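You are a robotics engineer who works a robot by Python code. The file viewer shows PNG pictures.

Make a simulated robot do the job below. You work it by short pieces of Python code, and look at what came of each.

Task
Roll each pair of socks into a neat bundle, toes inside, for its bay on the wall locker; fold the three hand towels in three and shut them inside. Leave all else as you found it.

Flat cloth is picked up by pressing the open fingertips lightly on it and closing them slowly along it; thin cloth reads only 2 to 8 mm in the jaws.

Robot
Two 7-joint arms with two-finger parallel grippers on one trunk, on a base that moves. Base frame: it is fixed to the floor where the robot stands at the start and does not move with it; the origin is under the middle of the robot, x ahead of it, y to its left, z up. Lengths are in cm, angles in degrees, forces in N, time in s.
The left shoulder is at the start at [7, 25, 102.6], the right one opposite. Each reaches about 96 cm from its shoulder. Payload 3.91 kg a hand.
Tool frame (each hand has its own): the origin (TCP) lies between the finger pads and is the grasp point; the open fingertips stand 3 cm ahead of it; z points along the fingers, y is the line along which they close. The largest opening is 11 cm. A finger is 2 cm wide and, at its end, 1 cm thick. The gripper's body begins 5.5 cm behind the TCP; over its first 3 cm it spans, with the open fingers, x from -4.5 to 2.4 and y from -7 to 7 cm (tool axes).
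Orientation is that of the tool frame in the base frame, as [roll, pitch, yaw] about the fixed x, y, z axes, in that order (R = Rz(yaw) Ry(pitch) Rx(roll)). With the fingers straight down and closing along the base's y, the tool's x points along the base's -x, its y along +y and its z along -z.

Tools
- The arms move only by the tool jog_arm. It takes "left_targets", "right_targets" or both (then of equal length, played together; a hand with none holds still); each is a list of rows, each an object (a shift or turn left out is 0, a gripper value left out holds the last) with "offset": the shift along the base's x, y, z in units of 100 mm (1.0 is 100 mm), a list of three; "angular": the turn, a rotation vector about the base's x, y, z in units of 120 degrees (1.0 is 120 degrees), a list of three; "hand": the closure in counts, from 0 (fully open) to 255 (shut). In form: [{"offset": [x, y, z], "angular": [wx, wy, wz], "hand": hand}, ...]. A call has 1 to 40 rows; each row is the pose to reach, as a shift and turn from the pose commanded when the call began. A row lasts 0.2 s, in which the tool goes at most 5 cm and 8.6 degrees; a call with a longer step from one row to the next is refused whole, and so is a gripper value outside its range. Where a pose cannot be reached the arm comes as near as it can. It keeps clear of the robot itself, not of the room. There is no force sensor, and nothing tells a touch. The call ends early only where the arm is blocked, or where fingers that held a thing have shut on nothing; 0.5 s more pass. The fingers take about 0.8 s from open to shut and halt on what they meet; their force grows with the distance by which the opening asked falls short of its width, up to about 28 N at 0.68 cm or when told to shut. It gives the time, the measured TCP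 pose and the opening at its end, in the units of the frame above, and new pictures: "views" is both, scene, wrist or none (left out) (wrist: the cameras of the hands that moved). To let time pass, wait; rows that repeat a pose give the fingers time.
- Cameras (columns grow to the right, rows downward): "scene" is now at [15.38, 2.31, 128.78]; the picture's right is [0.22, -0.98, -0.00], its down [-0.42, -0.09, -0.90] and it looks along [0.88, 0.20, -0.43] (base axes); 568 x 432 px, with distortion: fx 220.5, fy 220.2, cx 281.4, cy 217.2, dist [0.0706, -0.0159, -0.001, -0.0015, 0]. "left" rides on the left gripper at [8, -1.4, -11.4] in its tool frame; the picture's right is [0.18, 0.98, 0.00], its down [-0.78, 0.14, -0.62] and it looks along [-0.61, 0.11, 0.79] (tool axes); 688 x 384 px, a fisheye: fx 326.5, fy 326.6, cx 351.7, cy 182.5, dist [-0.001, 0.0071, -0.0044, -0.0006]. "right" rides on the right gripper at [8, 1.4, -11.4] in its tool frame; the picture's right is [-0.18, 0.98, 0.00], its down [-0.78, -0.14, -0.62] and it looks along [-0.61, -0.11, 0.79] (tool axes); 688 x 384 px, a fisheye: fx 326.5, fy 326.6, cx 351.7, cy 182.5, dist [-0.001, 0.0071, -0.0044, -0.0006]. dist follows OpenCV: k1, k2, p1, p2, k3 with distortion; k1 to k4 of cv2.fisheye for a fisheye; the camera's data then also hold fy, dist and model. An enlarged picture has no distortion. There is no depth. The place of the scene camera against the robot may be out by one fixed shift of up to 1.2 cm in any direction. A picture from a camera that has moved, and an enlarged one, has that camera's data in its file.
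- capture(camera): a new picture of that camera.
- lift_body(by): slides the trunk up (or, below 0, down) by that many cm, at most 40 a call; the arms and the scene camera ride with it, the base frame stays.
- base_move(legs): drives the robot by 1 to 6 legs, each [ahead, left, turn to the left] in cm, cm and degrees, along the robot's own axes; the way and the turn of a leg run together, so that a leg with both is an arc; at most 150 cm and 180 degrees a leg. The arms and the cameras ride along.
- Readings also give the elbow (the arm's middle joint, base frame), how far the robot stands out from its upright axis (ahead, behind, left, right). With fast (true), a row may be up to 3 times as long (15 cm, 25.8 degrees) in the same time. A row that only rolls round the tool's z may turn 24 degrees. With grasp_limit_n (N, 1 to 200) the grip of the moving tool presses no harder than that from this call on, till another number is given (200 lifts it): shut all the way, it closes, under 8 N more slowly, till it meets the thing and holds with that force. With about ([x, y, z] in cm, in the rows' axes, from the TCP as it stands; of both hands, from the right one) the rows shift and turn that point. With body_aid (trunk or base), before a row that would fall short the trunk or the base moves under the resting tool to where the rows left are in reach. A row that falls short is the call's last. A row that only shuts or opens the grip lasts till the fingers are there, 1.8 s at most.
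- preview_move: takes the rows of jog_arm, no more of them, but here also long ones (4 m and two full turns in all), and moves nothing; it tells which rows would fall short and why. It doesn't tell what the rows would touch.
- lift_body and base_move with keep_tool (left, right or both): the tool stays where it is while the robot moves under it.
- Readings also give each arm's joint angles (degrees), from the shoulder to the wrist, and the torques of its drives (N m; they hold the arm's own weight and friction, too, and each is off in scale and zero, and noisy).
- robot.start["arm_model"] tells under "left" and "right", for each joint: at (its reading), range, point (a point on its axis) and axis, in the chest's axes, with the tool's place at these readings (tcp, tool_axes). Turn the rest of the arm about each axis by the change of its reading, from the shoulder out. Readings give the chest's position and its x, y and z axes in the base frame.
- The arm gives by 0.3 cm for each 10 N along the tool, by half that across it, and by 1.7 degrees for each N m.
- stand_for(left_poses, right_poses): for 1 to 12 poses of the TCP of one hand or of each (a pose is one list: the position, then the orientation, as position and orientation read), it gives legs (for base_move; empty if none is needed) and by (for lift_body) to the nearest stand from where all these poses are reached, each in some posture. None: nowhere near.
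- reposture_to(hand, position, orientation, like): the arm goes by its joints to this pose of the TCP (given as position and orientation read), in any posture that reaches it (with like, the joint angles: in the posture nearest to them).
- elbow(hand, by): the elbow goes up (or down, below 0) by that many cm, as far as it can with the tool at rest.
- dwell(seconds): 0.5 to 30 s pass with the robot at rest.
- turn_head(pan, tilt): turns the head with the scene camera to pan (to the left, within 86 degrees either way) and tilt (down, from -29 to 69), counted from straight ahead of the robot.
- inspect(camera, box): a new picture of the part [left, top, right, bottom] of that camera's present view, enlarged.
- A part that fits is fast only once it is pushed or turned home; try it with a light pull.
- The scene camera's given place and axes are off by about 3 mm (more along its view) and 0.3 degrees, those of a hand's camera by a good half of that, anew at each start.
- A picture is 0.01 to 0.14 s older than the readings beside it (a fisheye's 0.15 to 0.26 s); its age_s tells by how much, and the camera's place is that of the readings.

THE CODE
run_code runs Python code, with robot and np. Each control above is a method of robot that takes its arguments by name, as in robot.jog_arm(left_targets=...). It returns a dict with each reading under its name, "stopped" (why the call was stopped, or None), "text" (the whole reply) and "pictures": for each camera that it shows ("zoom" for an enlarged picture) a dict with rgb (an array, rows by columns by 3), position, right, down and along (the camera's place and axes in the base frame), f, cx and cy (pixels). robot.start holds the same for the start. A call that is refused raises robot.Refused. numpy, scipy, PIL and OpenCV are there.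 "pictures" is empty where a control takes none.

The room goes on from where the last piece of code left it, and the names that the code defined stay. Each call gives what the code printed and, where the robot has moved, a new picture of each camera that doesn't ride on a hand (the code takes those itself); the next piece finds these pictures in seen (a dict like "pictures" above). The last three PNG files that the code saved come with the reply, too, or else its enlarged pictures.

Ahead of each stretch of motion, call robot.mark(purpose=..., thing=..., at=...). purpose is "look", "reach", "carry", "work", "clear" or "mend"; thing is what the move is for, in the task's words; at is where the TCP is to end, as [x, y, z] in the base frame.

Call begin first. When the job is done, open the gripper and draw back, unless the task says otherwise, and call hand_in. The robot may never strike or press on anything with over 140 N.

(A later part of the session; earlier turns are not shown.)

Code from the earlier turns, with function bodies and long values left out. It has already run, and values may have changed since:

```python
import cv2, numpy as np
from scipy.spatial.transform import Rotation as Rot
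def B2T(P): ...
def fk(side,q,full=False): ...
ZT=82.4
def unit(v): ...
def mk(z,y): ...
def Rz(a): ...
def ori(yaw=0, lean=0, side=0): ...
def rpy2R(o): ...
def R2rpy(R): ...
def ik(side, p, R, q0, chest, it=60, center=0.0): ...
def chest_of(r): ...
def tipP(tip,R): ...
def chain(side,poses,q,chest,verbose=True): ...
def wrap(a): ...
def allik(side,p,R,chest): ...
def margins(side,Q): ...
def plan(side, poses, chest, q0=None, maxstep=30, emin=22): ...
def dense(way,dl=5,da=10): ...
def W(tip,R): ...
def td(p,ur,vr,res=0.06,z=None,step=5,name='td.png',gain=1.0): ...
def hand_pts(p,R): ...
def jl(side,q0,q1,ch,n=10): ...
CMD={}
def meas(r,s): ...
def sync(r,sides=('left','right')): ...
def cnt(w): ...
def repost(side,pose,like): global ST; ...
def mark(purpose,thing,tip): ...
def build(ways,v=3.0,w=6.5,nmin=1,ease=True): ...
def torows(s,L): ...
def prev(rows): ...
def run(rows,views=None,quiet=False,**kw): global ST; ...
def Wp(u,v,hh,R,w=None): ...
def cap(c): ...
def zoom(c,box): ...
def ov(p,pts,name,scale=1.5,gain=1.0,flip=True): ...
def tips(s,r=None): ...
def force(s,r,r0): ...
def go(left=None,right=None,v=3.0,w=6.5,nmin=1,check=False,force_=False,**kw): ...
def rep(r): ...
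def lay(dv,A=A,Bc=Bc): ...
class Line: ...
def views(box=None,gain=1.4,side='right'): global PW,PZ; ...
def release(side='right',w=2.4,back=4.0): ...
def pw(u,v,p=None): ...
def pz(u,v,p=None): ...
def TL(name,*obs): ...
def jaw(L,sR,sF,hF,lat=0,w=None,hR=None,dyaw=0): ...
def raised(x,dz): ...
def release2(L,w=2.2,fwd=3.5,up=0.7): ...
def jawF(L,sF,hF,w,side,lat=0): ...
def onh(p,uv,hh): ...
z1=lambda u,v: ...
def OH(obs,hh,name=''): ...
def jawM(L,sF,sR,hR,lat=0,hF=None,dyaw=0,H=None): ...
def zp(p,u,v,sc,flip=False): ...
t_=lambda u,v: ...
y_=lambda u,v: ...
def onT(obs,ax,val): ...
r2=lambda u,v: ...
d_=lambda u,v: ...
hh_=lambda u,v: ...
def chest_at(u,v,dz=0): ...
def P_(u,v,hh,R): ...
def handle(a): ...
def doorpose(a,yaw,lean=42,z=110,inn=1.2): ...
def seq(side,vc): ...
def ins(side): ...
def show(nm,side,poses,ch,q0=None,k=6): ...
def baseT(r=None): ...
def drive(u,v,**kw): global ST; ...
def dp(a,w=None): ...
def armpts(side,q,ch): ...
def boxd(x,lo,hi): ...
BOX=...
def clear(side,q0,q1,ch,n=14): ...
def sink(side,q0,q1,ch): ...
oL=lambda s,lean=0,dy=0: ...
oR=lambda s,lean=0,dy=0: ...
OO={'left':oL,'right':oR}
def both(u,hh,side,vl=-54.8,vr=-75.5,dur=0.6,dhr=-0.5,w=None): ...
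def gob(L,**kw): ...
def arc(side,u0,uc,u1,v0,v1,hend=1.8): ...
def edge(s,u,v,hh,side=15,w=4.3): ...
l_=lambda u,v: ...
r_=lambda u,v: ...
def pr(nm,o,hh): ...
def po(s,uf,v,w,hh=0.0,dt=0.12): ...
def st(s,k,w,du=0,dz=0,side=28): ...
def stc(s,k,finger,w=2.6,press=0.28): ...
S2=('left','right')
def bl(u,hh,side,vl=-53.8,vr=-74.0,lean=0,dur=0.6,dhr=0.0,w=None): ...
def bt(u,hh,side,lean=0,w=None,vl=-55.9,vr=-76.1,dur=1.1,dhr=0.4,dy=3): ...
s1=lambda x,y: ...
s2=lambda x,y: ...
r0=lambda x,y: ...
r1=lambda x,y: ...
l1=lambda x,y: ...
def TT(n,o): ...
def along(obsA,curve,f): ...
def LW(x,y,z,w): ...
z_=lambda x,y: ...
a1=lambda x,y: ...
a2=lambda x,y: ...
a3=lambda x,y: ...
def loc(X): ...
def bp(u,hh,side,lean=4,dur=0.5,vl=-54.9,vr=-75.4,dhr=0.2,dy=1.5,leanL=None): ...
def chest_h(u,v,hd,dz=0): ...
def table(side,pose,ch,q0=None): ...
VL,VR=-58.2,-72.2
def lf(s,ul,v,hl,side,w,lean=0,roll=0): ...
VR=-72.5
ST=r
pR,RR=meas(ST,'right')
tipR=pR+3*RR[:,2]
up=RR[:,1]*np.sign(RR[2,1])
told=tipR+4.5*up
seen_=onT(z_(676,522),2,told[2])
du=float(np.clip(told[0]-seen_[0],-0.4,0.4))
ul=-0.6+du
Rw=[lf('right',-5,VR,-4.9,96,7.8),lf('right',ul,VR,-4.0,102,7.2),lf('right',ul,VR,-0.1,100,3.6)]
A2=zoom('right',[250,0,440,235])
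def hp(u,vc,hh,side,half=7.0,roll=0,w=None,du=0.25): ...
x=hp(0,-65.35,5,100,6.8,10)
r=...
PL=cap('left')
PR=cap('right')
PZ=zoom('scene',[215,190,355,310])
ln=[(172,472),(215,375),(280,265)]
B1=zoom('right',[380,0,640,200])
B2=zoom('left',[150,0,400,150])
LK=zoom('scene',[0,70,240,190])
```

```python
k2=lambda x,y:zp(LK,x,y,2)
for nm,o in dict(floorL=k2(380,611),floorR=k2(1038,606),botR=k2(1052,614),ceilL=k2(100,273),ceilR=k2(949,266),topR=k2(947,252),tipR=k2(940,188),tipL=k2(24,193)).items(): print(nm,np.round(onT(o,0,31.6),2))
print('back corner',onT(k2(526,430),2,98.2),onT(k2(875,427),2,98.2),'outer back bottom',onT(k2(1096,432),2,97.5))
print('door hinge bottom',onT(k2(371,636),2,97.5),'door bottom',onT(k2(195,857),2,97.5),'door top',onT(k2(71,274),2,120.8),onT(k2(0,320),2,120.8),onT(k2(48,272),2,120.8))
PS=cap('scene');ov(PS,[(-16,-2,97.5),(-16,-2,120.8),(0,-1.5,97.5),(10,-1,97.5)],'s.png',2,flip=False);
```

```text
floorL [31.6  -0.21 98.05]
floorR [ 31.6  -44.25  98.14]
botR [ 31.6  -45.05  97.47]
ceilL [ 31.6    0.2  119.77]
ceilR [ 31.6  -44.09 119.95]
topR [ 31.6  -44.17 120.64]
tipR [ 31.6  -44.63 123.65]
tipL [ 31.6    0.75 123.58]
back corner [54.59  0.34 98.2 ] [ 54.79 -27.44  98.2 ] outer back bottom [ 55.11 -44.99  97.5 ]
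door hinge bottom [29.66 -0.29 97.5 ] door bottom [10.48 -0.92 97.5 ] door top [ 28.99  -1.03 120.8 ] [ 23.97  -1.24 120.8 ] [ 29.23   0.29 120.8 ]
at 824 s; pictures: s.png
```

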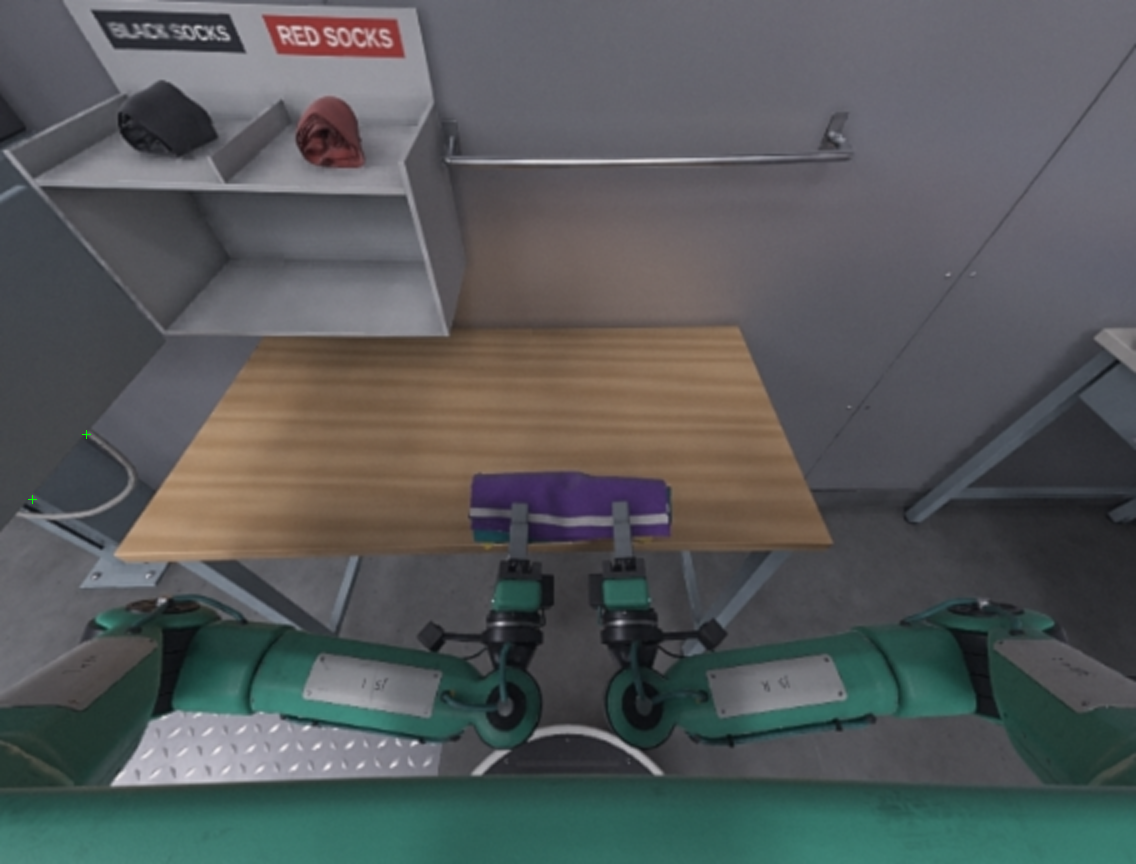

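```python
def simik(side,q,way,ch,Wt=np.ones(7)):
    q=np.array(q,float);out=[]
    for p,R in way:
        pc=ch[1].T@(np.array(p)-ch[0]);Rc=ch[1].T@R
        for it in range(12):
            t,Rq,P,A=fk(side,q,True)
            e=np.r_[(pc-t)/100,Rot.from_matrix(Rc@Rq.T).as_rotvec()]
            if np.linalg.norm(e)<2e-4: break
            J=np.vstack([(np.cross(A,t-P)/100).T,A.T])*Wt
            q=q+np.degrees(Wt*(J.T@np.linalg.solve(J@J.T+1e-5*np.eye(6),e)))
        out.append(q.copy())
    return np.array(out)
ch=chest_of(ST)
def dn(L): return dense([(x[0],x[1]) for x in L],1.5,3)
Q=simik('left',[59,31,-79,115,61,-93,-10],dn([Wp(3.2,VL,4.5,oL(3,2)),Wp(-1,VL,6.2,oL(26,2)),Wp(-6,VL,3.6,oL(60,1)),Wp(-8,VL,-0.5,oL(86,0))]),ch);print(Q[-1].round(),'real [34, 25, -117, 115, -62, -111, 14]')
Q=simik('left',[28,28,-101,108,-71,-96,13],dn([lf('left',-0.65,VL,0.0,95,0),hp(0,-65.35,12,100,6.8,10)[0]]),ch);print(Q[-1].round(),'real [34, 30, -100, 122, -71, -99, -9]')
def show(side,Q,ch,step=6):
    for q in list(Q[::step])+[Q[-1]]:
        t,R,P,A=fk(side,q,True);E=ch[0]+ch[1]@P[3];pts=armpts(side,q,ch)[11:]
        print('  ',q.round().astype(int),'tcp',(ch[0]+ch[1]@t).round(),'elb',E.round(),'door %.0f table %.0f'%tuple(min(boxd(x,*b_)-r_ for x,r_ in pts) for b_ in (BOX[0],BOX[5])))
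q0=ST['left_joint angles']
Q=simik('left',q0,dn([CMD['left'],hp(10,-56,22,97,6.8,6)[0],hp(20,-40,27.5,95,6.9,4)[0]]),ch);show('left',Q,ch)
ch2=(ch[0]+[2.5,17,0],ch[1])
Q=simik('left',Q[-1],dn([hp(22.5,-23,27.5,95,6.9,4)[0],hp(49,-22.3,27,92,6.9,4)[0],hp(41,-22.3,17.3,50,7,0)[0]]),ch2);show('left',Q,ch2)
```

```text
[  45.   19. -129.  116.  -51. -121.   21.] real [34, 25, -117, 115, -62, -111, 14]
[ 34.  30. -99. 122. -71. -99.  -9.] real [34, 30, -100, 122, -71, -99, -9]
   [  34   30 -100  122  -71  -99   -9] tcp [ -3. -59.  94.] elb [-17. -22.  94.] door 13 table 14
   [ 41  38 -94 129 -60 -94  -7] tcp [  2. -54.  99.] elb [-16. -17.  99.] door 7 table 16
   [ 47  47 -88 133 -48 -87  -4] tcp [  7. -49. 104.] elb [-16. -12. 104.] door 3 table 18
   [ 52  58 -84 132 -41 -76   3] tcp [ 11. -42. 106.] elb [-19.  -7. 109.] door -2 table 18
   [ 56  67 -81 128 -35 -63   9] tcp [ 15. -35. 109.] elb [-22.  -4. 114.] door -1 table 20
   [ 57  69 -80 125 -33 -59  11] tcp [ 17. -33. 110.] elb [-23.  -3. 115.] door -0 table 21
   [ 57  69 -80 125 -33 -59  11] tcp [ 19. -16. 110.] elb [-21.  14. 115.] door -6 table 21
   [ 62  61 -78 111 -29 -51   9] tcp [ 28. -16. 110.] elb [-16.  11. 114.] door -6 table 21
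   [ 66  53 -78  94 -27 -43   9] tcp [ 37. -16. 109.] elb [-11.   7. 113.] door -7 table 21
   [ 69  42 -78  75 -27 -33  10] tcp [ 46. -15. 109.] elb [ -5.   2. 113.] door -7 table 21
   [ 78  47 -90  82   5 -36  -7] tcp [ 43. -15. 106.] elb [ -6.   4. 117.] door -7 table 24
   [ 86  48 -99  84  34 -40 -22] tcp [ 40. -15. 103.] elb [ -6.   5. 121.] door -7 table 26
   [  88   47 -102   84   47  -42  -29] tcp [ 39. -15. 102.] elb [ -6.   5. 122.] door -7 table 26
at 824 s; pictures: none, as the robot has not moved
```

```python
pre=hp(20,-65.35,27.5,95,6.9,4)
Q=simik('left',q0,dn([CMD['left'],hp(6,-65.35,21,97,6.8,7)[0],pre[0]]),ch);show('left',Q,ch)
QA,el=allik('left',pre[0][0],pre[0][1],ch);E=el@ch[1].T+ch[0];ok=(margins('left',QA).min(1)>4)&(QA[:,5]<0)&(np.abs(QA[:,1])<95)
i=np.where(ok)[0][E[ok,2].argmin()];print('lowest',QA[i].round(),E[i].round())
for bu,bv in[(-41,-49),(-39,-53)]:
    b=baseT();d=np.array([bu-b[0],bv-b[1],0]);ch2=(ch[0]+d,ch[1]);print(bu,bv)
    way=[hp(20+d[0],-65.35+d[1],27.5,95,6.9,4),hp(24,-30,27.5,95,6.9,4),hp(28,-22.3,27.3,93,6.9,4),hp(49,-22.3,27,92,6.9,4),hp(41,-22.3,17.3,50,7,0)]
    Q=simik('left',QA[i],dn([x[0] for x in way]),ch2);show('left',Q,ch2)
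    QR=simik('right',ST['right_joint angles'],dn([CMD['right'],pre[1]]),ch)
    QR=simik('right',QR[-1],dn([x[1] for x in way]),ch2);show('right',QR,ch2,12)
```

```text
[  34   30 -100  122  -71  -99   -9] tcp [ -3. -59.  94.] elb [-17. -22.  94.] door 13 table 14
   [ 41  30 -92 129 -59 -97 -14] tcp [  1. -59. 101.] elb [-14. -22.  96.] door 12 table 13
   [ 47  31 -84 127 -46 -92 -14] tcp [  8. -59. 105.] elb [-11. -22.  99.] door 12 table 13
   [ 53  30 -78 121 -35 -84 -13] tcp [ 16. -58. 109.] elb [ -8. -22. 102.] door 13 table 15
   [ 54  30 -77 119 -34 -83 -13] tcp [ 17. -58. 110.] elb [ -8. -22. 103.] door 13 table 15
lowest [ 11.  -6. -27. 119. -42. -44. -64.] [-28. -45.  85.]
-41 -49
   [ 11  -6 -27 119 -41 -44 -64] tcp [ 20. -43. 110.] elb [-24. -29.  85.] door 23 table 12
   [ 11   6 -19 124 -28 -44 -65] tcp [ 20. -34. 110.] elb [-24. -21.  85.] door 16 table 12
   [ 10  18 -11 125 -16 -41 -63] tcp [ 21. -25. 110.] elb [-25. -12.  86.] door 8 table 13
   [ 12  28  -6 119  -4 -37 -62] tcp [ 24. -17. 110.] elb [-24.  -5.  89.] door 0 table 13
   [ 23  28 -10 105  -2 -33 -63] tcp [ 32. -15. 109.] elb [-18.  -6.  91.] door -1 table 11
   [ 35  25 -15  87  -1 -26 -65] tcp [ 41. -15. 109.] elb [-11.  -8.  95.] door -1 table 9
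   [ 41  26 -20  80   6 -32 -66] tcp [ 44. -15. 108.] elb [-8. -7. 97.] door -2 table 10
   [ 42  30 -24  85  18 -51 -68] tcp [ 41. -15. 105.] elb [-9. -5. 99.] door -4 table 11
   [ 44  31 -25  85  27 -68 -69] tcp [ 39. -15. 102.] elb [ -8.  -4. 100.] door -5 table 12
   [ 44  31 -25  85  27 -68 -69] tcp [ 39. -15. 102.] elb [ -8.  -4. 100.] door -5 table 12
   [ 55  30 -77 119 -33 -82 -12] tcp [ 20. -56. 110.] elb [ -5. -92. 103.] door 49 table 14
   [ 57   3 -80  99 -37 -88 -15] tcp [ 21. -38. 110.] elb [ -1. -75. 102.] door 31 table 13
   [ 64 -13 -77  64 -33 -72  -8] tcp [ 33. -29. 109.] elb [  1. -64. 107.] door 22 table 17
   [ 72 -27 -65  23 -31 -47  -5] tcp [ 45. -29. 108.] elb [ -1. -55. 113.] door 22 table 22
   [ 67 -25 -50  37  -2 -66 -35] tcp [ 39. -29. 102.] elb [ -1. -56. 110.] door 22 table 21
   [ 67 -25 -50  37  -2 -66 -35] tcp [ 39. -29. 102.] elb [ -1. -56. 110.] door 22 table 21
-39 -53
   [ 11  -6 -27 119 -41 -44 -64] tcp [ 22. -47. 110.] elb [-22. -33.  85.] door 26 table 11
   [ 10   6 -20 125 -29 -45 -65] tcp [ 22. -38. 110.] elb [-23. -25.  84.] door 20 table 11
   [  8  17 -12 128 -17 -42 -63] tcp [ 21. -29. 110.] elb [-25. -17.  86.] door 12 table 12
   [  6  29  -4 125  -6 -37 -61] tcp [ 22. -21. 110.] elb [-26.  -9.  89.] door 4 table 14
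   [ 13  35  -4 114   2 -33 -60] tcp [ 28. -15. 110.] elb [-23.  -5.  92.] door -1 table 13
   [ 26  32 -11  98   3 -28 -63] tcp [ 37. -15. 109.] elb [-15.  -7.  94.] door -1 table 10
   [ 39  28 -17  79   4 -22 -65] tcp [ 46. -15. 109.] elb [ -8. -10.  97.] door 0 table 10
   [ 40  35 -23  86  17 -40 -66] tcp [ 43. -15. 106.] elb [-9. -6. 99.] door -3 table 12
   [ 41  38 -26  88  28 -57 -67] tcp [ 40. -15. 103.] elb [ -9.  -4. 101.] door -5 table 13
   [ 42  39 -27  88  33 -65 -68] tcp [ 39. -15. 102.] elb [ -9.  -4. 101.] door -5 table 14
   [ 55  30 -77 119 -33 -82 -12] tcp [ 22. -60. 110.] elb [ -3. -96. 103.] door 53 table 14
   [ 56   4 -81 101 -37 -90 -16] tcp [ 21. -43. 110.] elb [  1. -79. 101.] door 35 table 12
   [ 61 -16 -79  69 -35 -80 -10] tcp [ 28. -29. 110.] elb [  1. -65. 105.] door 22 table 16
   [ 77 -40 -62  -2 -55 -42  18] tcp [ 45. -31. 110.] elb [ -3. -51. 118.] door 23 table 22
   [ 91 -44 -18 -18 -40 -37 -15] tcp [ 40. -29. 103.] elb [ -4. -50. 126.] door 22 table 26
   [ 92 -43 -11 -19 -34 -41 -23] tcp [ 39. -29. 102.] elb [ -3. -51. 126.] door 22 table 26
at 824 s; pictures: none, as the robot has not moved
```

```python
CZ=zoom('scene',[195,270,375,380]);ov(CZ,[],'z.png',1.8,flip=False)
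for s in S2:
    p,R=meas(ST,s);print(s,'camera optical centre',np.round(B2T(cap(s)['position']),1))
wayA=[hp(0.5,-55,15,99,6.8,8),hp(3,-45,19,97,6.85,6),hp(11,-41,25,95,6.9,4)]
Q=simik('left',q0,dn([CMD['left']]+[x[0] for x in wayA]),ch);show('left',Q,ch,4)
QR=simik('right',ST['right_joint angles'],dn([CMD['right']]+[x[1] for x in wayA]),ch);show('right',QR,ch,8)
pre=wayA[-1]
QA,el=allik('left',pre[0][0],pre[0][1],ch);E=el@ch[1].T+ch[0];ok=(margins('left',QA).min(1)>4)&(QA[:,5]<0)&(np.abs(QA[:,1])<95)
i=np.where(ok)[0][E[ok,2].argmin()];print('lowest',QA[i].round(),E[i].round())
bu,bv=-39,-48.5
b=baseT();d=np.array([bu-b[0],bv-b[1],0]);ch2=(ch[0]+d,ch[1])
way=[hp(11+d[0],-41+d[1],25,95,6.9,4),hp(26,-23.2,27.3,93,6.9,4),hp(49,-23.2,27,92,6.9,4),hp(41,-23.2,17.3,50,7,0)]
Q=simik('left',QA[i],dn([x[0] for x in way]),ch2);show('left',Q,ch2)
QR=simik('right',QR[-1],dn([x[1] for x in way]),ch2);show('right',QR,ch2,8)
```

```text
left camera optical centre [-14.3 -50.4  91.8]
right camera optical centre [-14.  -80.4  92. ]
   [  34   30 -100  122  -71  -99   -9] tcp [ -3. -59.  94.] elb [-17. -22.  94.] door 13 table 14
   [  36   39 -100  128  -70  -97   -6] tcp [ -3. -53.  95.] elb [-18. -17.  97.] door 7 table 16
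   [  37   48 -100  133  -69  -95   -1] tcp [ -3. -48.  97.] elb [-20. -12. 101.] door 3 table 19
   [ 40  58 -99 137 -65 -90   5] tcp [ -1. -43.  99.] elb [-22.  -7. 106.] door 1 table 20
   [ 43  68 -97 139 -61 -84  12] tcp [ -0. -38. 101.] elb [-26.  -4. 111.] door 2 table 20
   [ 49  72 -93 139 -52 -77  14] tcp [  4. -36. 104.] elb [-26.  -3. 114.] door 3 table 20
   [ 55  74 -89 137 -43 -69  14] tcp [  8. -34. 107.] elb [-26.  -2. 116.] door 3 table 21
   [ 55  74 -89 137 -43 -69  14] tcp [  8. -34. 107.] elb [-26.  -2. 116.] door 3 table 21
   [ 34  31 -99 122 -70 -97  -9] tcp [ -3. -72.  94.] elb [ -18. -109.   94.] door 65 table 15
   [ 35  14 -95 116 -67 -99 -17] tcp [ -2. -62.  97.] elb [-15. -98.  91.] door 55 table 11
   [ 37  -1 -90 107 -61 -98 -21] tcp [  0. -52. 101.] elb [-13. -88.  91.] door 44 table 9
   [ 44  -7 -80  99 -51 -92 -23] tcp [  8. -48. 107.] elb [-10. -83.  95.] door 40 table 9
   [ 44  -7 -80  99 -51 -92 -23] tcp [  8. -48. 107.] elb [-10. -83.  95.] door 40 table 9
lowest [  -7.   -2.   13.  137.   22.  -36. -111.] [-40. -41.  83.]
   [  -7   -2   13  137   22  -36 -111] tcp [ 13. -18. 107.] elb [-35. -24.  83.] door 10 table 17
   [   7    0   13  127   19  -42 -110] tcp [ 21. -16. 109.] elb [-25. -23.  84.] door 9 table 12
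   [  18    0   12  113   17  -40 -110] tcp [ 30. -16. 109.] elb [-18. -23.  86.] door 9 table 8
   [  28    1   10   97   17  -34 -111] tcp [ 39. -16. 109.] elb [-11. -23.  89.] door 9 table 5
   [  37    1   10   83   16  -32 -112] tcp [ 45. -16. 109.] elb [ -6. -22.  93.] door 9 table 5
   [  37   -1   13   89    7  -53 -107] tcp [ 42. -16. 106.] elb [ -6. -24.  92.] door 9 table 5
   [  38   -1   13   90    2  -72 -103] tcp [ 40. -16. 103.] elb [ -6. -24.  93.] door 9 table 5
   [  38   -1   13   90    1  -78 -103] tcp [ 39. -16. 102.] elb [ -6. -24.  93.] door 9 table 5
   [ 44  -7 -80  99 -51 -92 -23] tcp [ 13. -31. 107.] elb [ -5. -67.  95.] door 24 table 7
   [ 51 -10 -72  85 -43 -81 -20] tcp [ 25. -30. 110.] elb [ -1. -65.  99.] door 23 table 10
   [ 59 -13 -68  64 -40 -66 -13] tcp [ 36. -30. 109.] elb [  1. -63. 104.] door 23 table 14
   [ 67 -21 -65  35 -38 -51  -5] tcp [ 46. -30. 109.] elb [  2. -58. 110.] door 23 table 21
   [ 63 -20 -56  47 -16 -62 -27] tcp [ 42. -30. 105.] elb [  1. -59. 108.] door 23 table 18
   [ 62 -21 -50  48  -4 -71 -36] tcp [ 39. -30. 102.] elb [  1. -58. 107.] door 23 table 18
at 826 s; pictures: z.png
```

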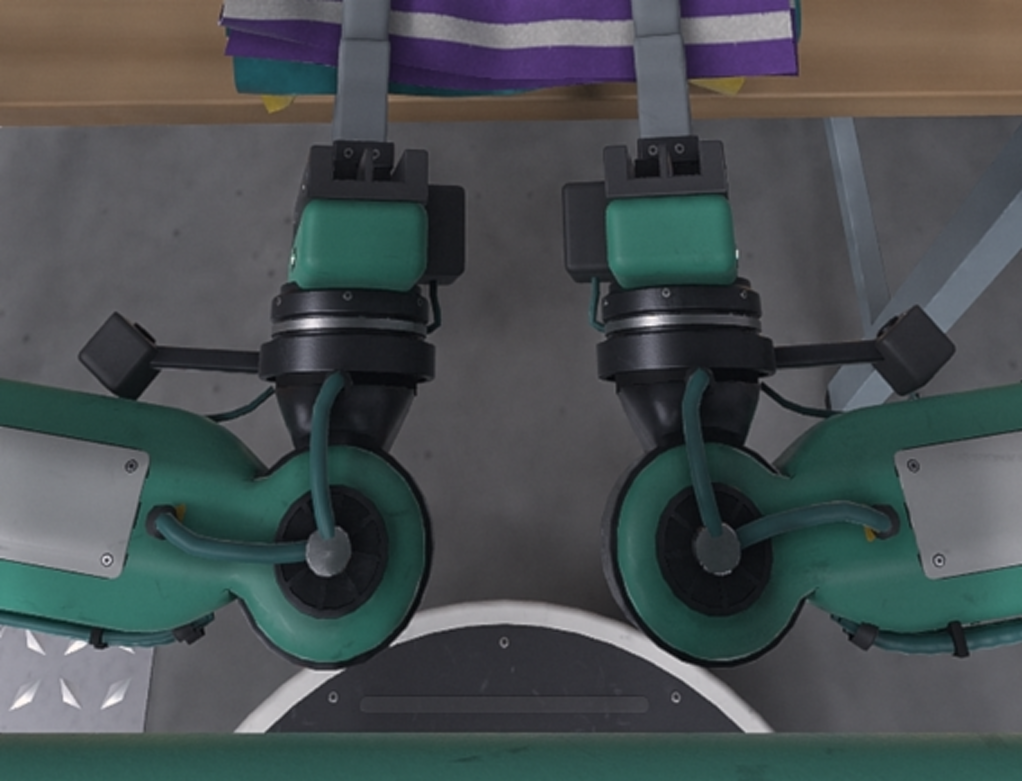

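```python
mark('carry','stack of hand towels',(11,-34,ZT+25))
r=robot.elbow(hand='left',by=-7.5);ST=r;rep(r);print(B2T(r['left_elbow']))
ch=chest_of(ST)
Q=simik('left',ST['left_joint angles'],dn([CMD['left']]+[x[0] for x in wayA]),ch);show('left',Q,ch,4)
dmin=min(min(boxd(x,*BOX[0])-r_ for x,r_ in armpts('left',q,ch)[11:]) for q in Q);print(dmin)
if dmin>7:
    r=gob(wayA,v=1.8,w=4);print(B2T(r['left_elbow']))
```

```text
L tip [ -0.18 -58.59  11.93] err [-0.05 -0.04 -0.08] 0.2 w 0.68 q [0, 25, -64, 122, -86, -67, -15]
R tip [  0.08 -72.23  11.97] err [-0.05 -0.07 -0.03] 0.2 w 0.65 q [34, 31, -99, 122, -71, -97, -9]
t 828.2 stopped None
[-36.04 -24.51  86.82]
   [  0  25 -63 122 -85 -67 -16] tcp [ -3. -59.  94.] elb [-36. -25.  87.] door 24 table 18
   [ -1  33 -60 128 -82 -66 -14] tcp [ -3. -53.  95.] elb [-36. -20.  89.] door 20 table 19
   [ -2  42 -56 133 -77 -66 -10] tcp [ -3. -48.  97.] elb [-37. -15.  92.] door 17 table 19
   [ -2  51 -51 137 -71 -65  -5] tcp [ -1. -43.  99.] elb [-37. -10.  97.] door 15 table 20
   [ -3  61 -45 139 -64 -64   1] tcp [ -0. -38. 101.] elb [-37.  -6. 103.] door 13 table 20
   [  3  64 -41 139 -53 -61   1] tcp [  4. -36. 104.] elb [-34.  -5. 105.] door 10 table 20
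   [  9  66 -38 137 -41 -57  -1] tcp [  8. -34. 107.] elb [-33.  -4. 107.] door 7 table 21
   [  9  66 -38 137 -41 -57  -1] tcp [  8. -34. 107.] elb [-33.  -4. 107.] door 7 table 21
7.303517183716352
L tip [ 10.91 -34.13  24.91] err [ 0.03 -0.03 -0.1 ] 0.2 w 0.68 q [9, 66, -38, 137, -42, -58, 0]
R tip [ 11.15 -47.95  24.97] err [ 0.02 -0.05 -0.03] 0.3 w 0.65 q [41, -7, -78, 100, -54, -90, -25]
t 833.2 stopped None
[-32.56  -3.97 106.8 ]
at 833 s; pictures: scene
```

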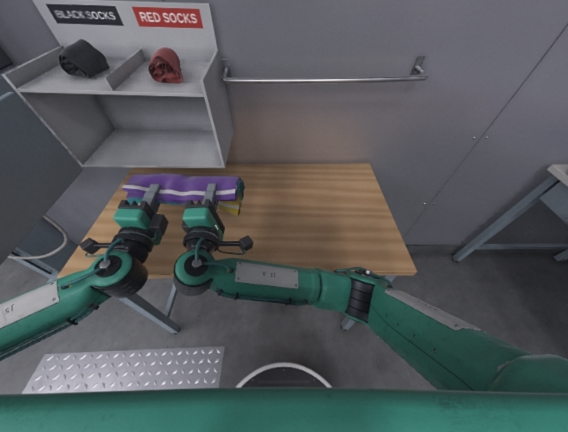

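```python
r=robot.elbow(hand='left',by=-23.2);ST=r;rep(r);print(B2T(r['left_elbow']))
ch=chest_of(ST);b=baseT();bu,bv=-39,-49;d=np.array([bu-b[0],bv-b[1],0]);ch2=(ch[0]+d,ch[1])
way=[hp(11+d[0],-41+d[1],25,95,6.9,4),hp(26,-23.2,27.3,93,6.9,4),hp(49,-23.2,27,92,6.9,4),hp(41,-23.2,17.3,50,7,0)]
Q=simik('left',ST['left_joint angles'],dn([x[0] for x in way]),ch2);show('left',Q,ch2)
```

```text
L tip [ 10.85 -34.24  24.93] err [-0.02 -0.14 -0.08] 0.1 w 0.68 q [-9, 5, 9, 137, 14, -33, -98]
R tip [ 11.14 -48.    24.97] err [ 0.02 -0.1  -0.03] 0.3 w 0.65 q [41, -7, -78, 100, -54, -90, -25]
t 837.7 stopped None
[-41.48 -36.26  84.  ]
   [ -8   5  10 137  14 -34 -98] tcp [ 13. -18. 107.] elb [-36. -20.  84.] door 11 table 17
   [  6   8   9 126  14 -40 -97] tcp [ 21. -17. 109.] elb [-26. -18.  84.] door 9 table 12
   [ 17   8   7 113  13 -38 -98] tcp [ 30. -16. 109.] elb [-18. -18.  86.] door 9 table 8
   [  27    8    4   97   13  -33 -100] tcp [ 39. -16. 109.] elb [-12. -19.  89.] door 9 table 5
   [  36    8    3   83   13  -30 -100] tcp [ 45. -16. 109.] elb [ -7. -19.  93.] door 9 table 5
   [ 35   7   4  89   9 -52 -97] tcp [ 42. -16. 106.] elb [ -7. -19.  92.] door 9 table 5
   [ 36   7   4  90   8 -72 -94] tcp [ 40. -16. 103.] elb [ -7. -19.  93.] door 9 table 5
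   [ 37   8   4  90   8 -78 -94] tcp [ 39. -16. 102.] elb [ -6. -19.  93.] door 9 table 5
at 838 s; pictures: scene
```

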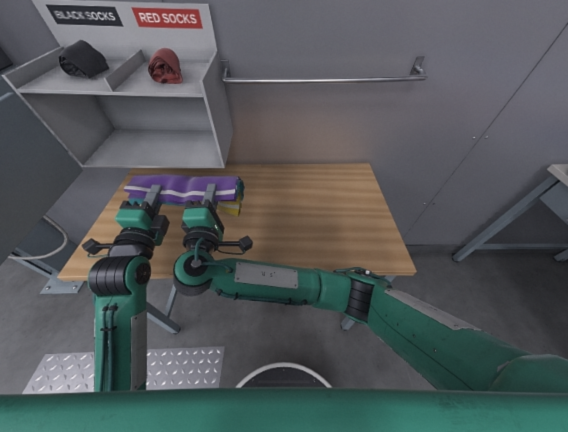

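```python
mark('carry','stack of hand towels',(26,-16.3,ZT+27.5))
r=drive(-39.3,-49.4)
r=gob([hp(26,-23.3,27.6,94,6.9,4)],v=1.6);print(B2T(r['left_elbow']))
PL=cap('left');ov(PL,[],'l.png',gain=1.5)
PR=cap('right');ov(PR,[],'r.png',gain=1.7)
PZ=zoom('scene',[40,60,300,230]);ov(PZ,[(31.6,-44.2,98.1),(31.6,0,98.1),(31.6,-44.2,119.9),(31.6,0,119.9)],'z.png',2,gain=1.3,flip=False);
```

```text
L tip [ 15.76 -18.88  25.06] err [0. 0. 0.] 0.0 w 0.68 q [-9, 6, 10, 137, 14, -33, -98]
R tip [ 16.02 -32.68  25.12] err [0. 0. 0.] 0.0 w 0.65 q [41, -8, -78, 99, -54, -90, -25]
t 843.4 stopped None
base [-39.42 -49.01  -0.2 ]
L tip [ 25.81 -16.13  27.45] err [-0.07  0.27 -0.15] 0.1 w 0.68 q [7, 10, 9, 124, 16, -38, -97]
R tip [ 26.14 -29.83  27.46] err [ 0.01  0.37 -0.13] 0.2 w 0.65 q [48, -12, -71, 84, -47, -80, -22]
t 846.0 stopped None
[-25.4  -17.05  85.  ]
at 847 s; pictures: scene, l.png, r.png, z.png
```

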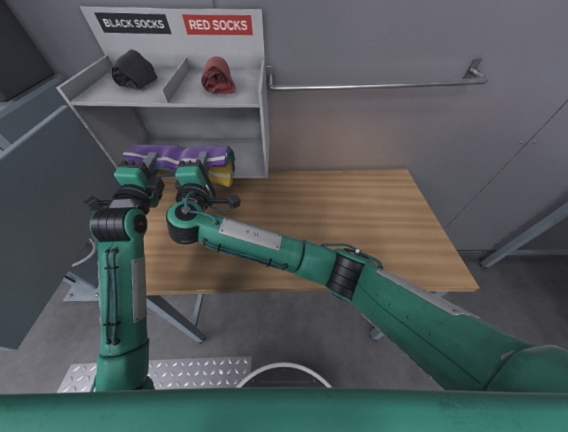

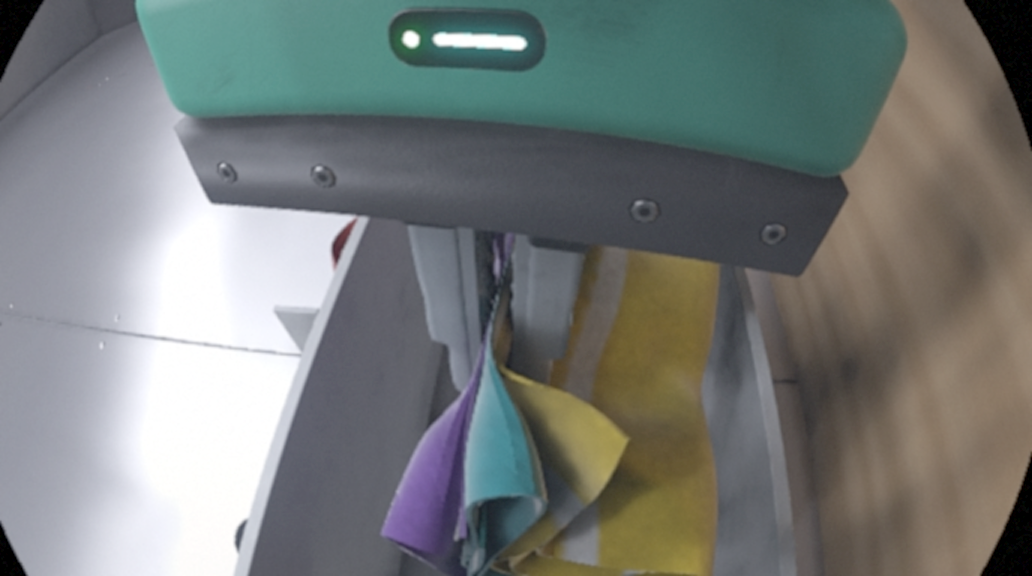

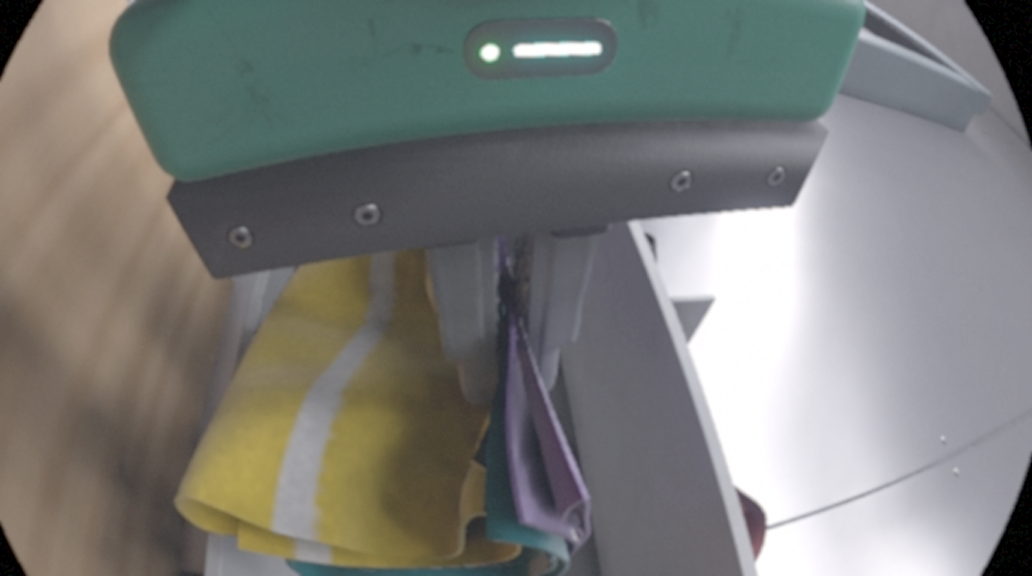

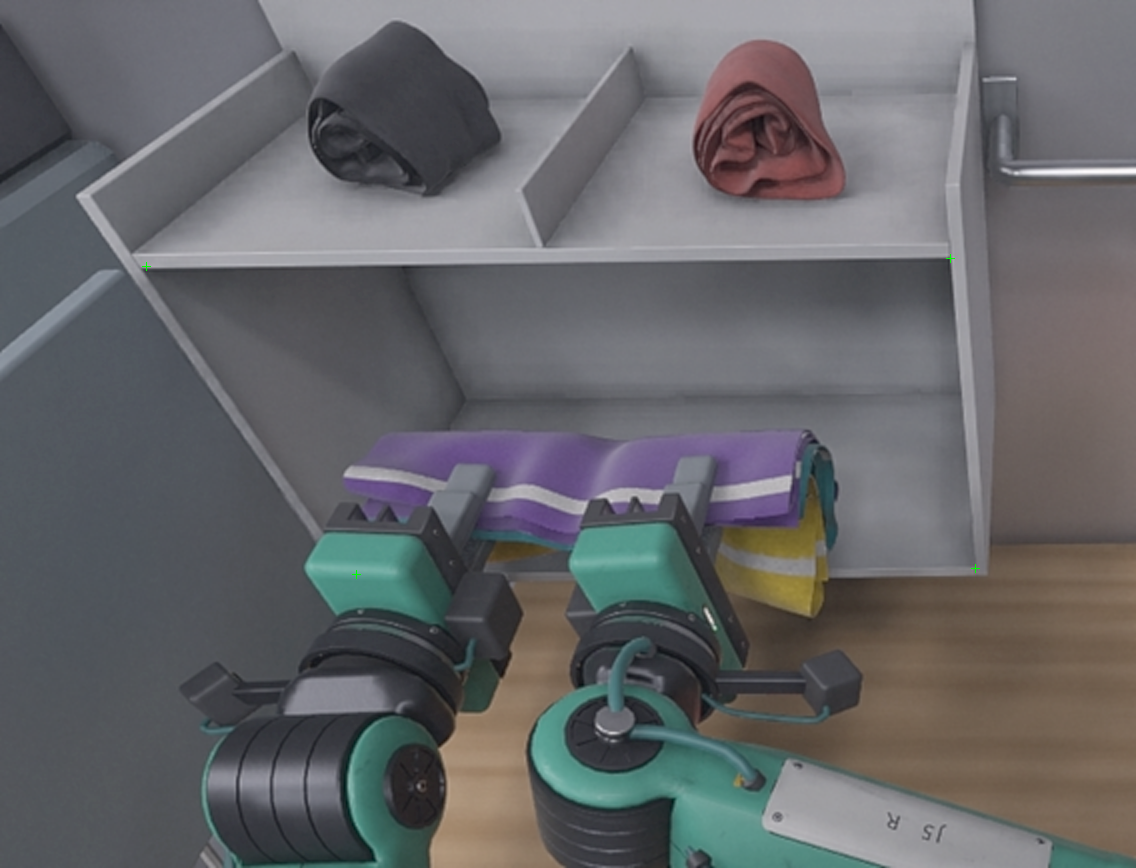

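```python
k2=lambda x,y:zp(PZ,x,y,2)
X=TT('yellow fold R',[k2(812,616),pw(176,500,PR)]);print(X[2])
X=TT('teal fold R',[k2(833,545),pw(288,565,PR)]);print(X[2])
for o in [pw(715,560,PL),pw(716,480,PL),pw(702,390,PL),pw(718,290,PL)]: print(np.round(onT(o,0,28),1),np.round(onT(o,0,29.5),1))
print('floor edge from L cam',np.round(onT(pw(778,490,PL),0,31.6),1),'ceiling',np.round(onT(pw(275,490,PL),0,31.6),1))
print('floor edge from R cam',np.round(onT(pw(252,300,PR),0,31.6),1),'ceiling',np.round(onT(pw(715,470,PR),0,31.6),1))
```

```text
yellow fold R [ 24.3 -34.5  17.9] [0.45, 0.45]
100.2580127290719
teal fold R [ 29.  -35.5  19.8] [0.37, 0.37]
102.17943684079238
[ 28.  -10.4 102.3] [ 29.5 -10.6 101.8]
[ 28.  -13.3 102.1] [ 29.5 -13.8 101.6]
[ 28.  -17.  102.3] [ 29.5 -17.8 101.8]
[ 28.  -22.1 100.9] [ 29.5 -23.3 100.2]
floor edge from L cam [ 31.6 -13.9  97.9] ceiling [ 31.6 -12.2 120.4]
floor edge from R cam [ 31.6 -21.9  97.6] ceiling [ 31.6 -33.  119.7]
at 847 s; pictures: none, as the robot has not moved
```

```python
FL=98.1-ZT;VC=-23.2
mark('carry','stack of hand towels',(45.3,-16.3,ZT+FL+8.6))
r=gob([hp(33,VC,FL+12.2,94,6.95,3),hp(49,VC,FL+11.9,94,6.95,3)],v=1.5,quiet=True)
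PR=cap('right');ov(PR,[],'r0.png',gain=1.7)
r=gob([hp(47.7,VC,FL+10.0,92,7.0,2),hp(45.3,VC,FL+8.6,88,7.05,1)],v=0.55);print(B2T(r['left_elbow']))
PL=cap('left');ov(PL,[],'l.png',gain=1.7)
PR=cap('right');ov(PR,[],'r.png',gain=1.9)
PZ=zoom('scene',[100,95,280,215]);ov(PZ,[],'z.png',1.8,gain=1.5,flip=False);
```

```text
preview(16 rows): right hand would fall short: row 16 (row 16: the arm would meet the robot's body; short by 1.5 cm and 0.0 degrees; the last pose is in reach with the trunk moved by -5.0 cm; with body_aid the robot looks for a place from which the rows are in reach)
Traceback (most recent call last):
  File "code281", line 3, in <module>
    r=gob([hp(33,VC,FL+12.2,94,6.95,3),hp(49,VC,FL+11.9,94,6.95,3)],v=1.5,quiet=True)
  File "code184", line 6, in gob
    def gob(L,**kw): return go(left=[x[0] for x in L],right=[x[1] for x in L],**kw)
                            ~~^^^^^^^^^^^^^^^^^^^^^^^^^^^^^^^^^^^^^^^^^^^^^^^^^^^^^
  File "code23", line 10, in go
    if not ok and not force_: raise RuntimeError('preview failed')
                              ^^^^^^^^^^^^^^^^^^^^^^^^^^^^^^^^^^^^
RuntimeError: preview failed
at 847 s; pictures: scene
```

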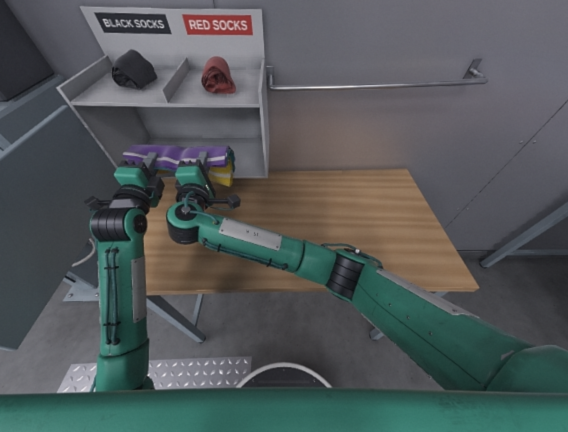

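```python
r=gob([hp(33,VC,FL+12.2,94,6.95,3),hp(47.3,VC,FL+11.8,94,6.95,3)],v=1.5,quiet=True)
PR=cap('right');ov(PR,[],'r0.png',gain=1.7)
r=gob([hp(46.1,VC,FL+10.0,92,7.0,2),hp(44.0,VC,FL+8.5,88,7.05,1)],v=0.55);print(B2T(r['left_elbow']))
PL=cap('left');ov(PL,[],'l.png',gain=1.7)
PR=cap('right');ov(PR,[],'r.png',gain=1.9)
PZ=zoom('scene',[100,95,280,215]);ov(PZ,[],'z.png',1.8,gain=1.5,flip=False);
```

```text
L tip [ 43.86 -15.89  24.09] err [-0.02  0.25 -0.12] 0.3 w 0.67 q [29, 9, 4, 91, 15, -32, -98]
R tip [ 44.05 -30.01  24.05] err [-0.07  0.23 -0.15] 0.2 w 0.65 q [66, -18, -76, 46, -30, -60, -1]
t 855.6 stopped None
[-11.38 -17.95  90.09]
at 856 s; pictures: scene, l.png, r.png, z.png
```

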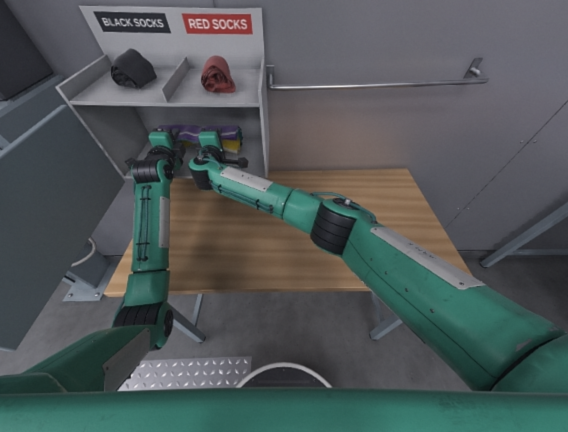

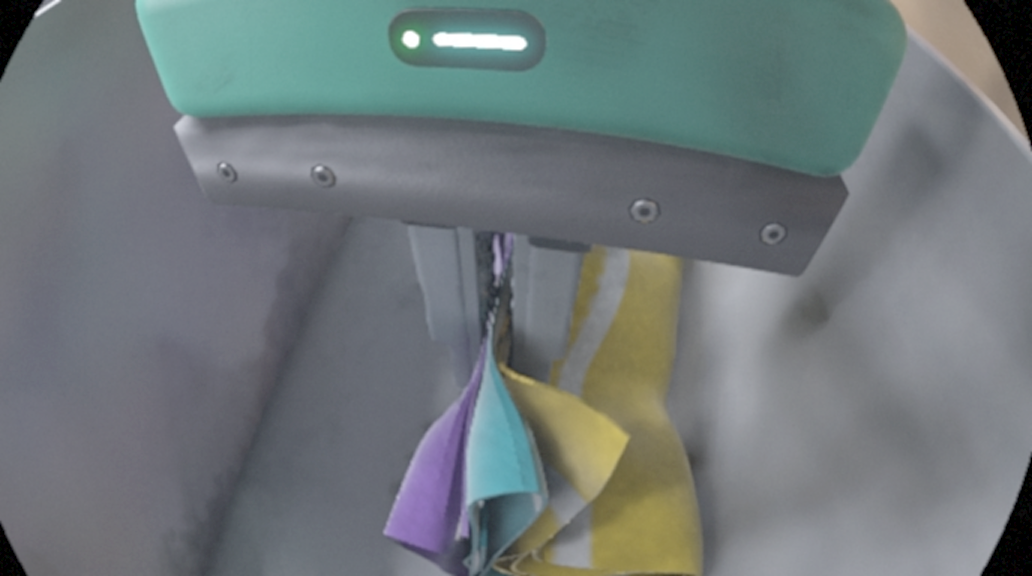

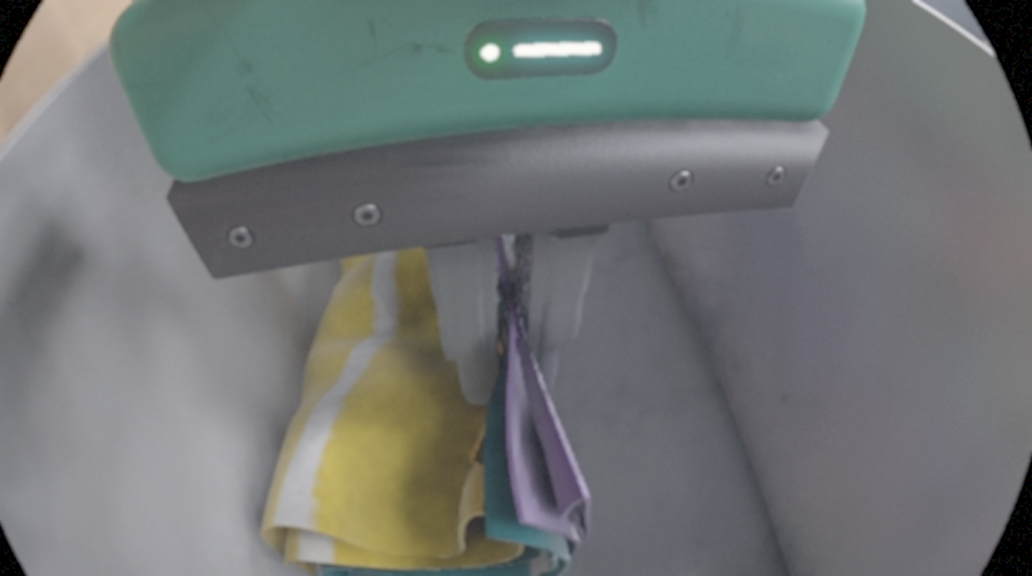

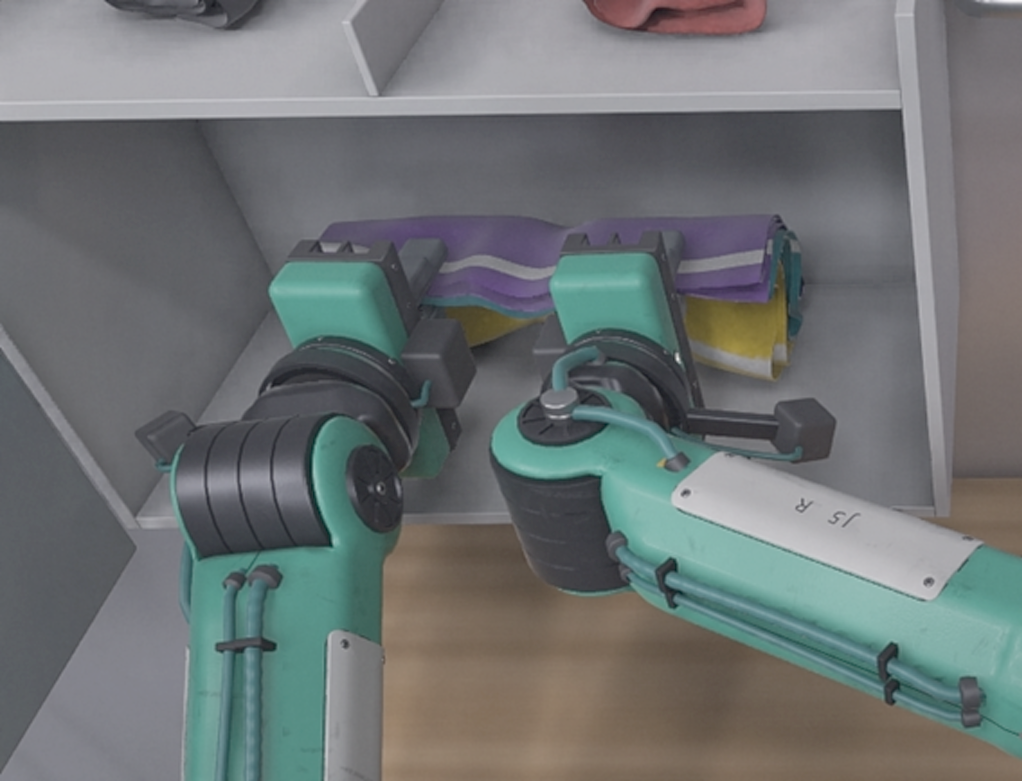

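```python
mark('carry','stack of hand towels',(35.3,-16.1,ZT+FL+2))
r=gob([hp(41.2,VC,FL+6.6,77,7.1,0),hp(38.2,VC,FL+4.1,68,7.15,0),hp(35.5,VC,FL+2.0,66,7.15,0)],v=0.7,w=3);print(B2T(r['left_elbow']))
PL=cap('left');ov(PL,[],'l.png',gain=1.7)
PR=cap('right');ov(PR,[],'r.png',gain=1.9)
PZ=zoom('scene',[100,95,280,215]);ov(PZ,[],'z.png',1.8,gain=1.5,flip=False);
```

```text
L tip [ 35.35 -15.74  17.64] err [-0.03  0.29 -0.09] 0.6 w 0.67 q [22, 9, 7, 105, 12, -61, -94]
R tip [ 35.56 -30.09  17.6 ] err [-0.07  0.26 -0.11] 0.3 w 0.65 q [59, -14, -70, 64, -12, -75, -17]
t 859.8 stopped None
[-15.64 -17.89  87.79]
at 861 s; pictures: scene, l.png, r.png, z.png
```

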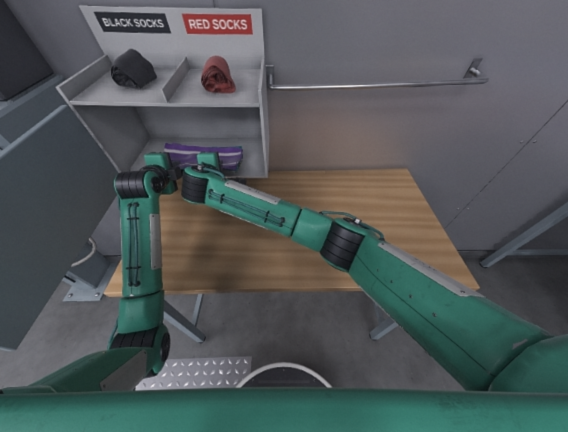

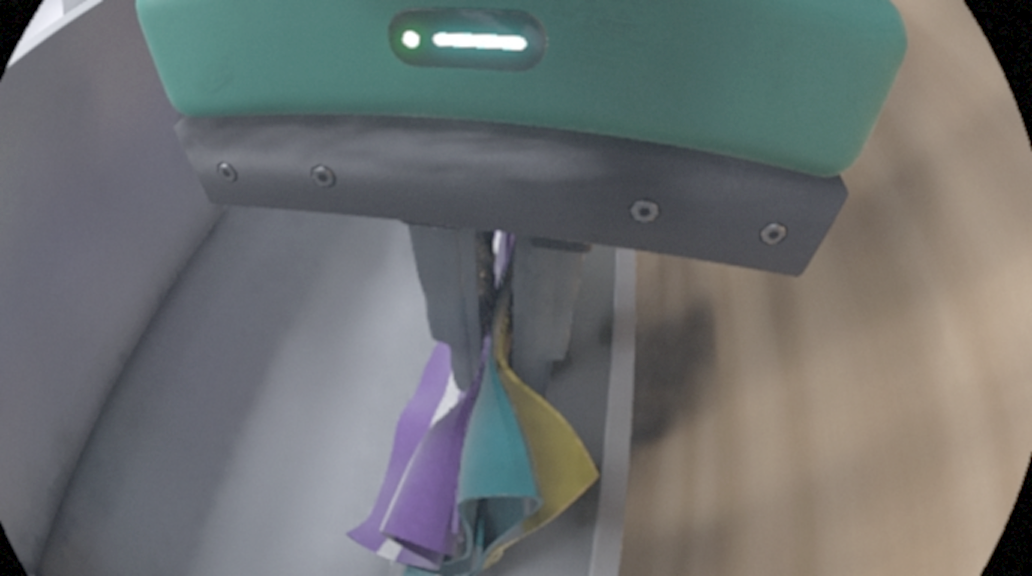

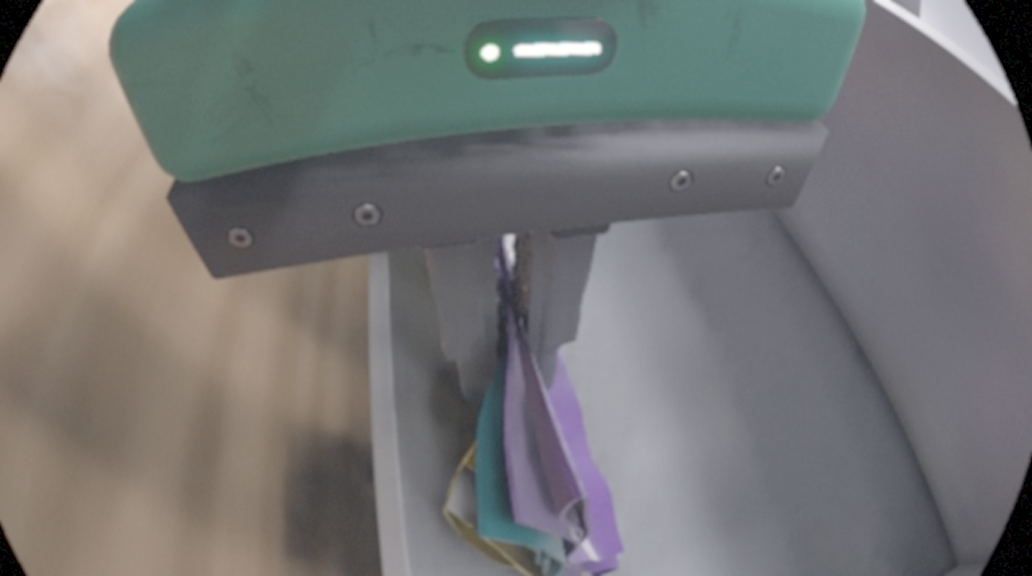

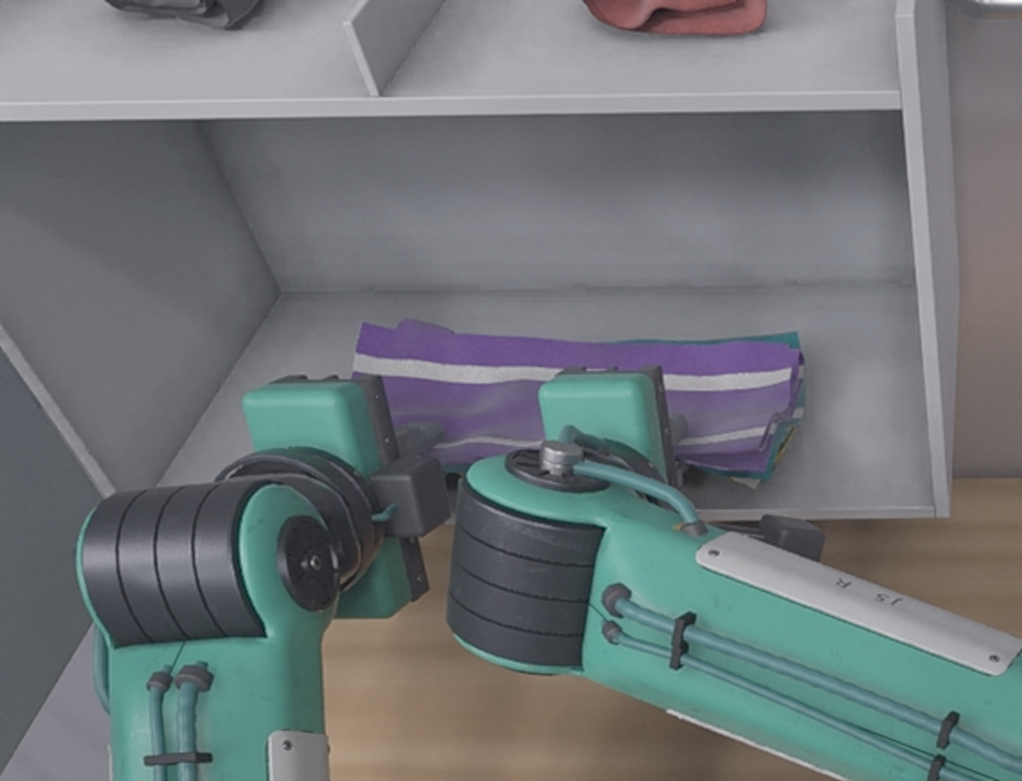

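```python
mark('carry','stack of hand towels',(41,-16.1,ZT+FL+1.9))
r=gob([hp(38.3,VC,FL+1.9,62,7.15,0),hp(41.0,VC,FL+1.9,54,7.15,0)],v=0.6,w=3);print(B2T(r['left_elbow']))
PL=cap('left');ov(PL,[],'l.png',gain=1.7)
PR=cap('right');ov(PR,[],'r.png',gain=1.9)
PZ=zoom('scene',[100,95,280,215]);ov(PZ,[],'z.png',1.8,gain=1.5,flip=False);
```

```text
L tip [ 40.81 -15.78  17.56] err [-0.09  0.25 -0.06] 0.7 w 0.68 q [34, 10, 4, 92, 11, -72, -93]
R tip [ 41.04 -30.05  17.49] err [-0.08  0.3  -0.11] 0.1 w 0.65 q [66, -20, -62, 46, 1, -69, -27]
t 863.0 stopped None
[ -8.42 -17.66  92.2 ]
at 864 s; pictures: scene, l.png, r.png, z.png
```

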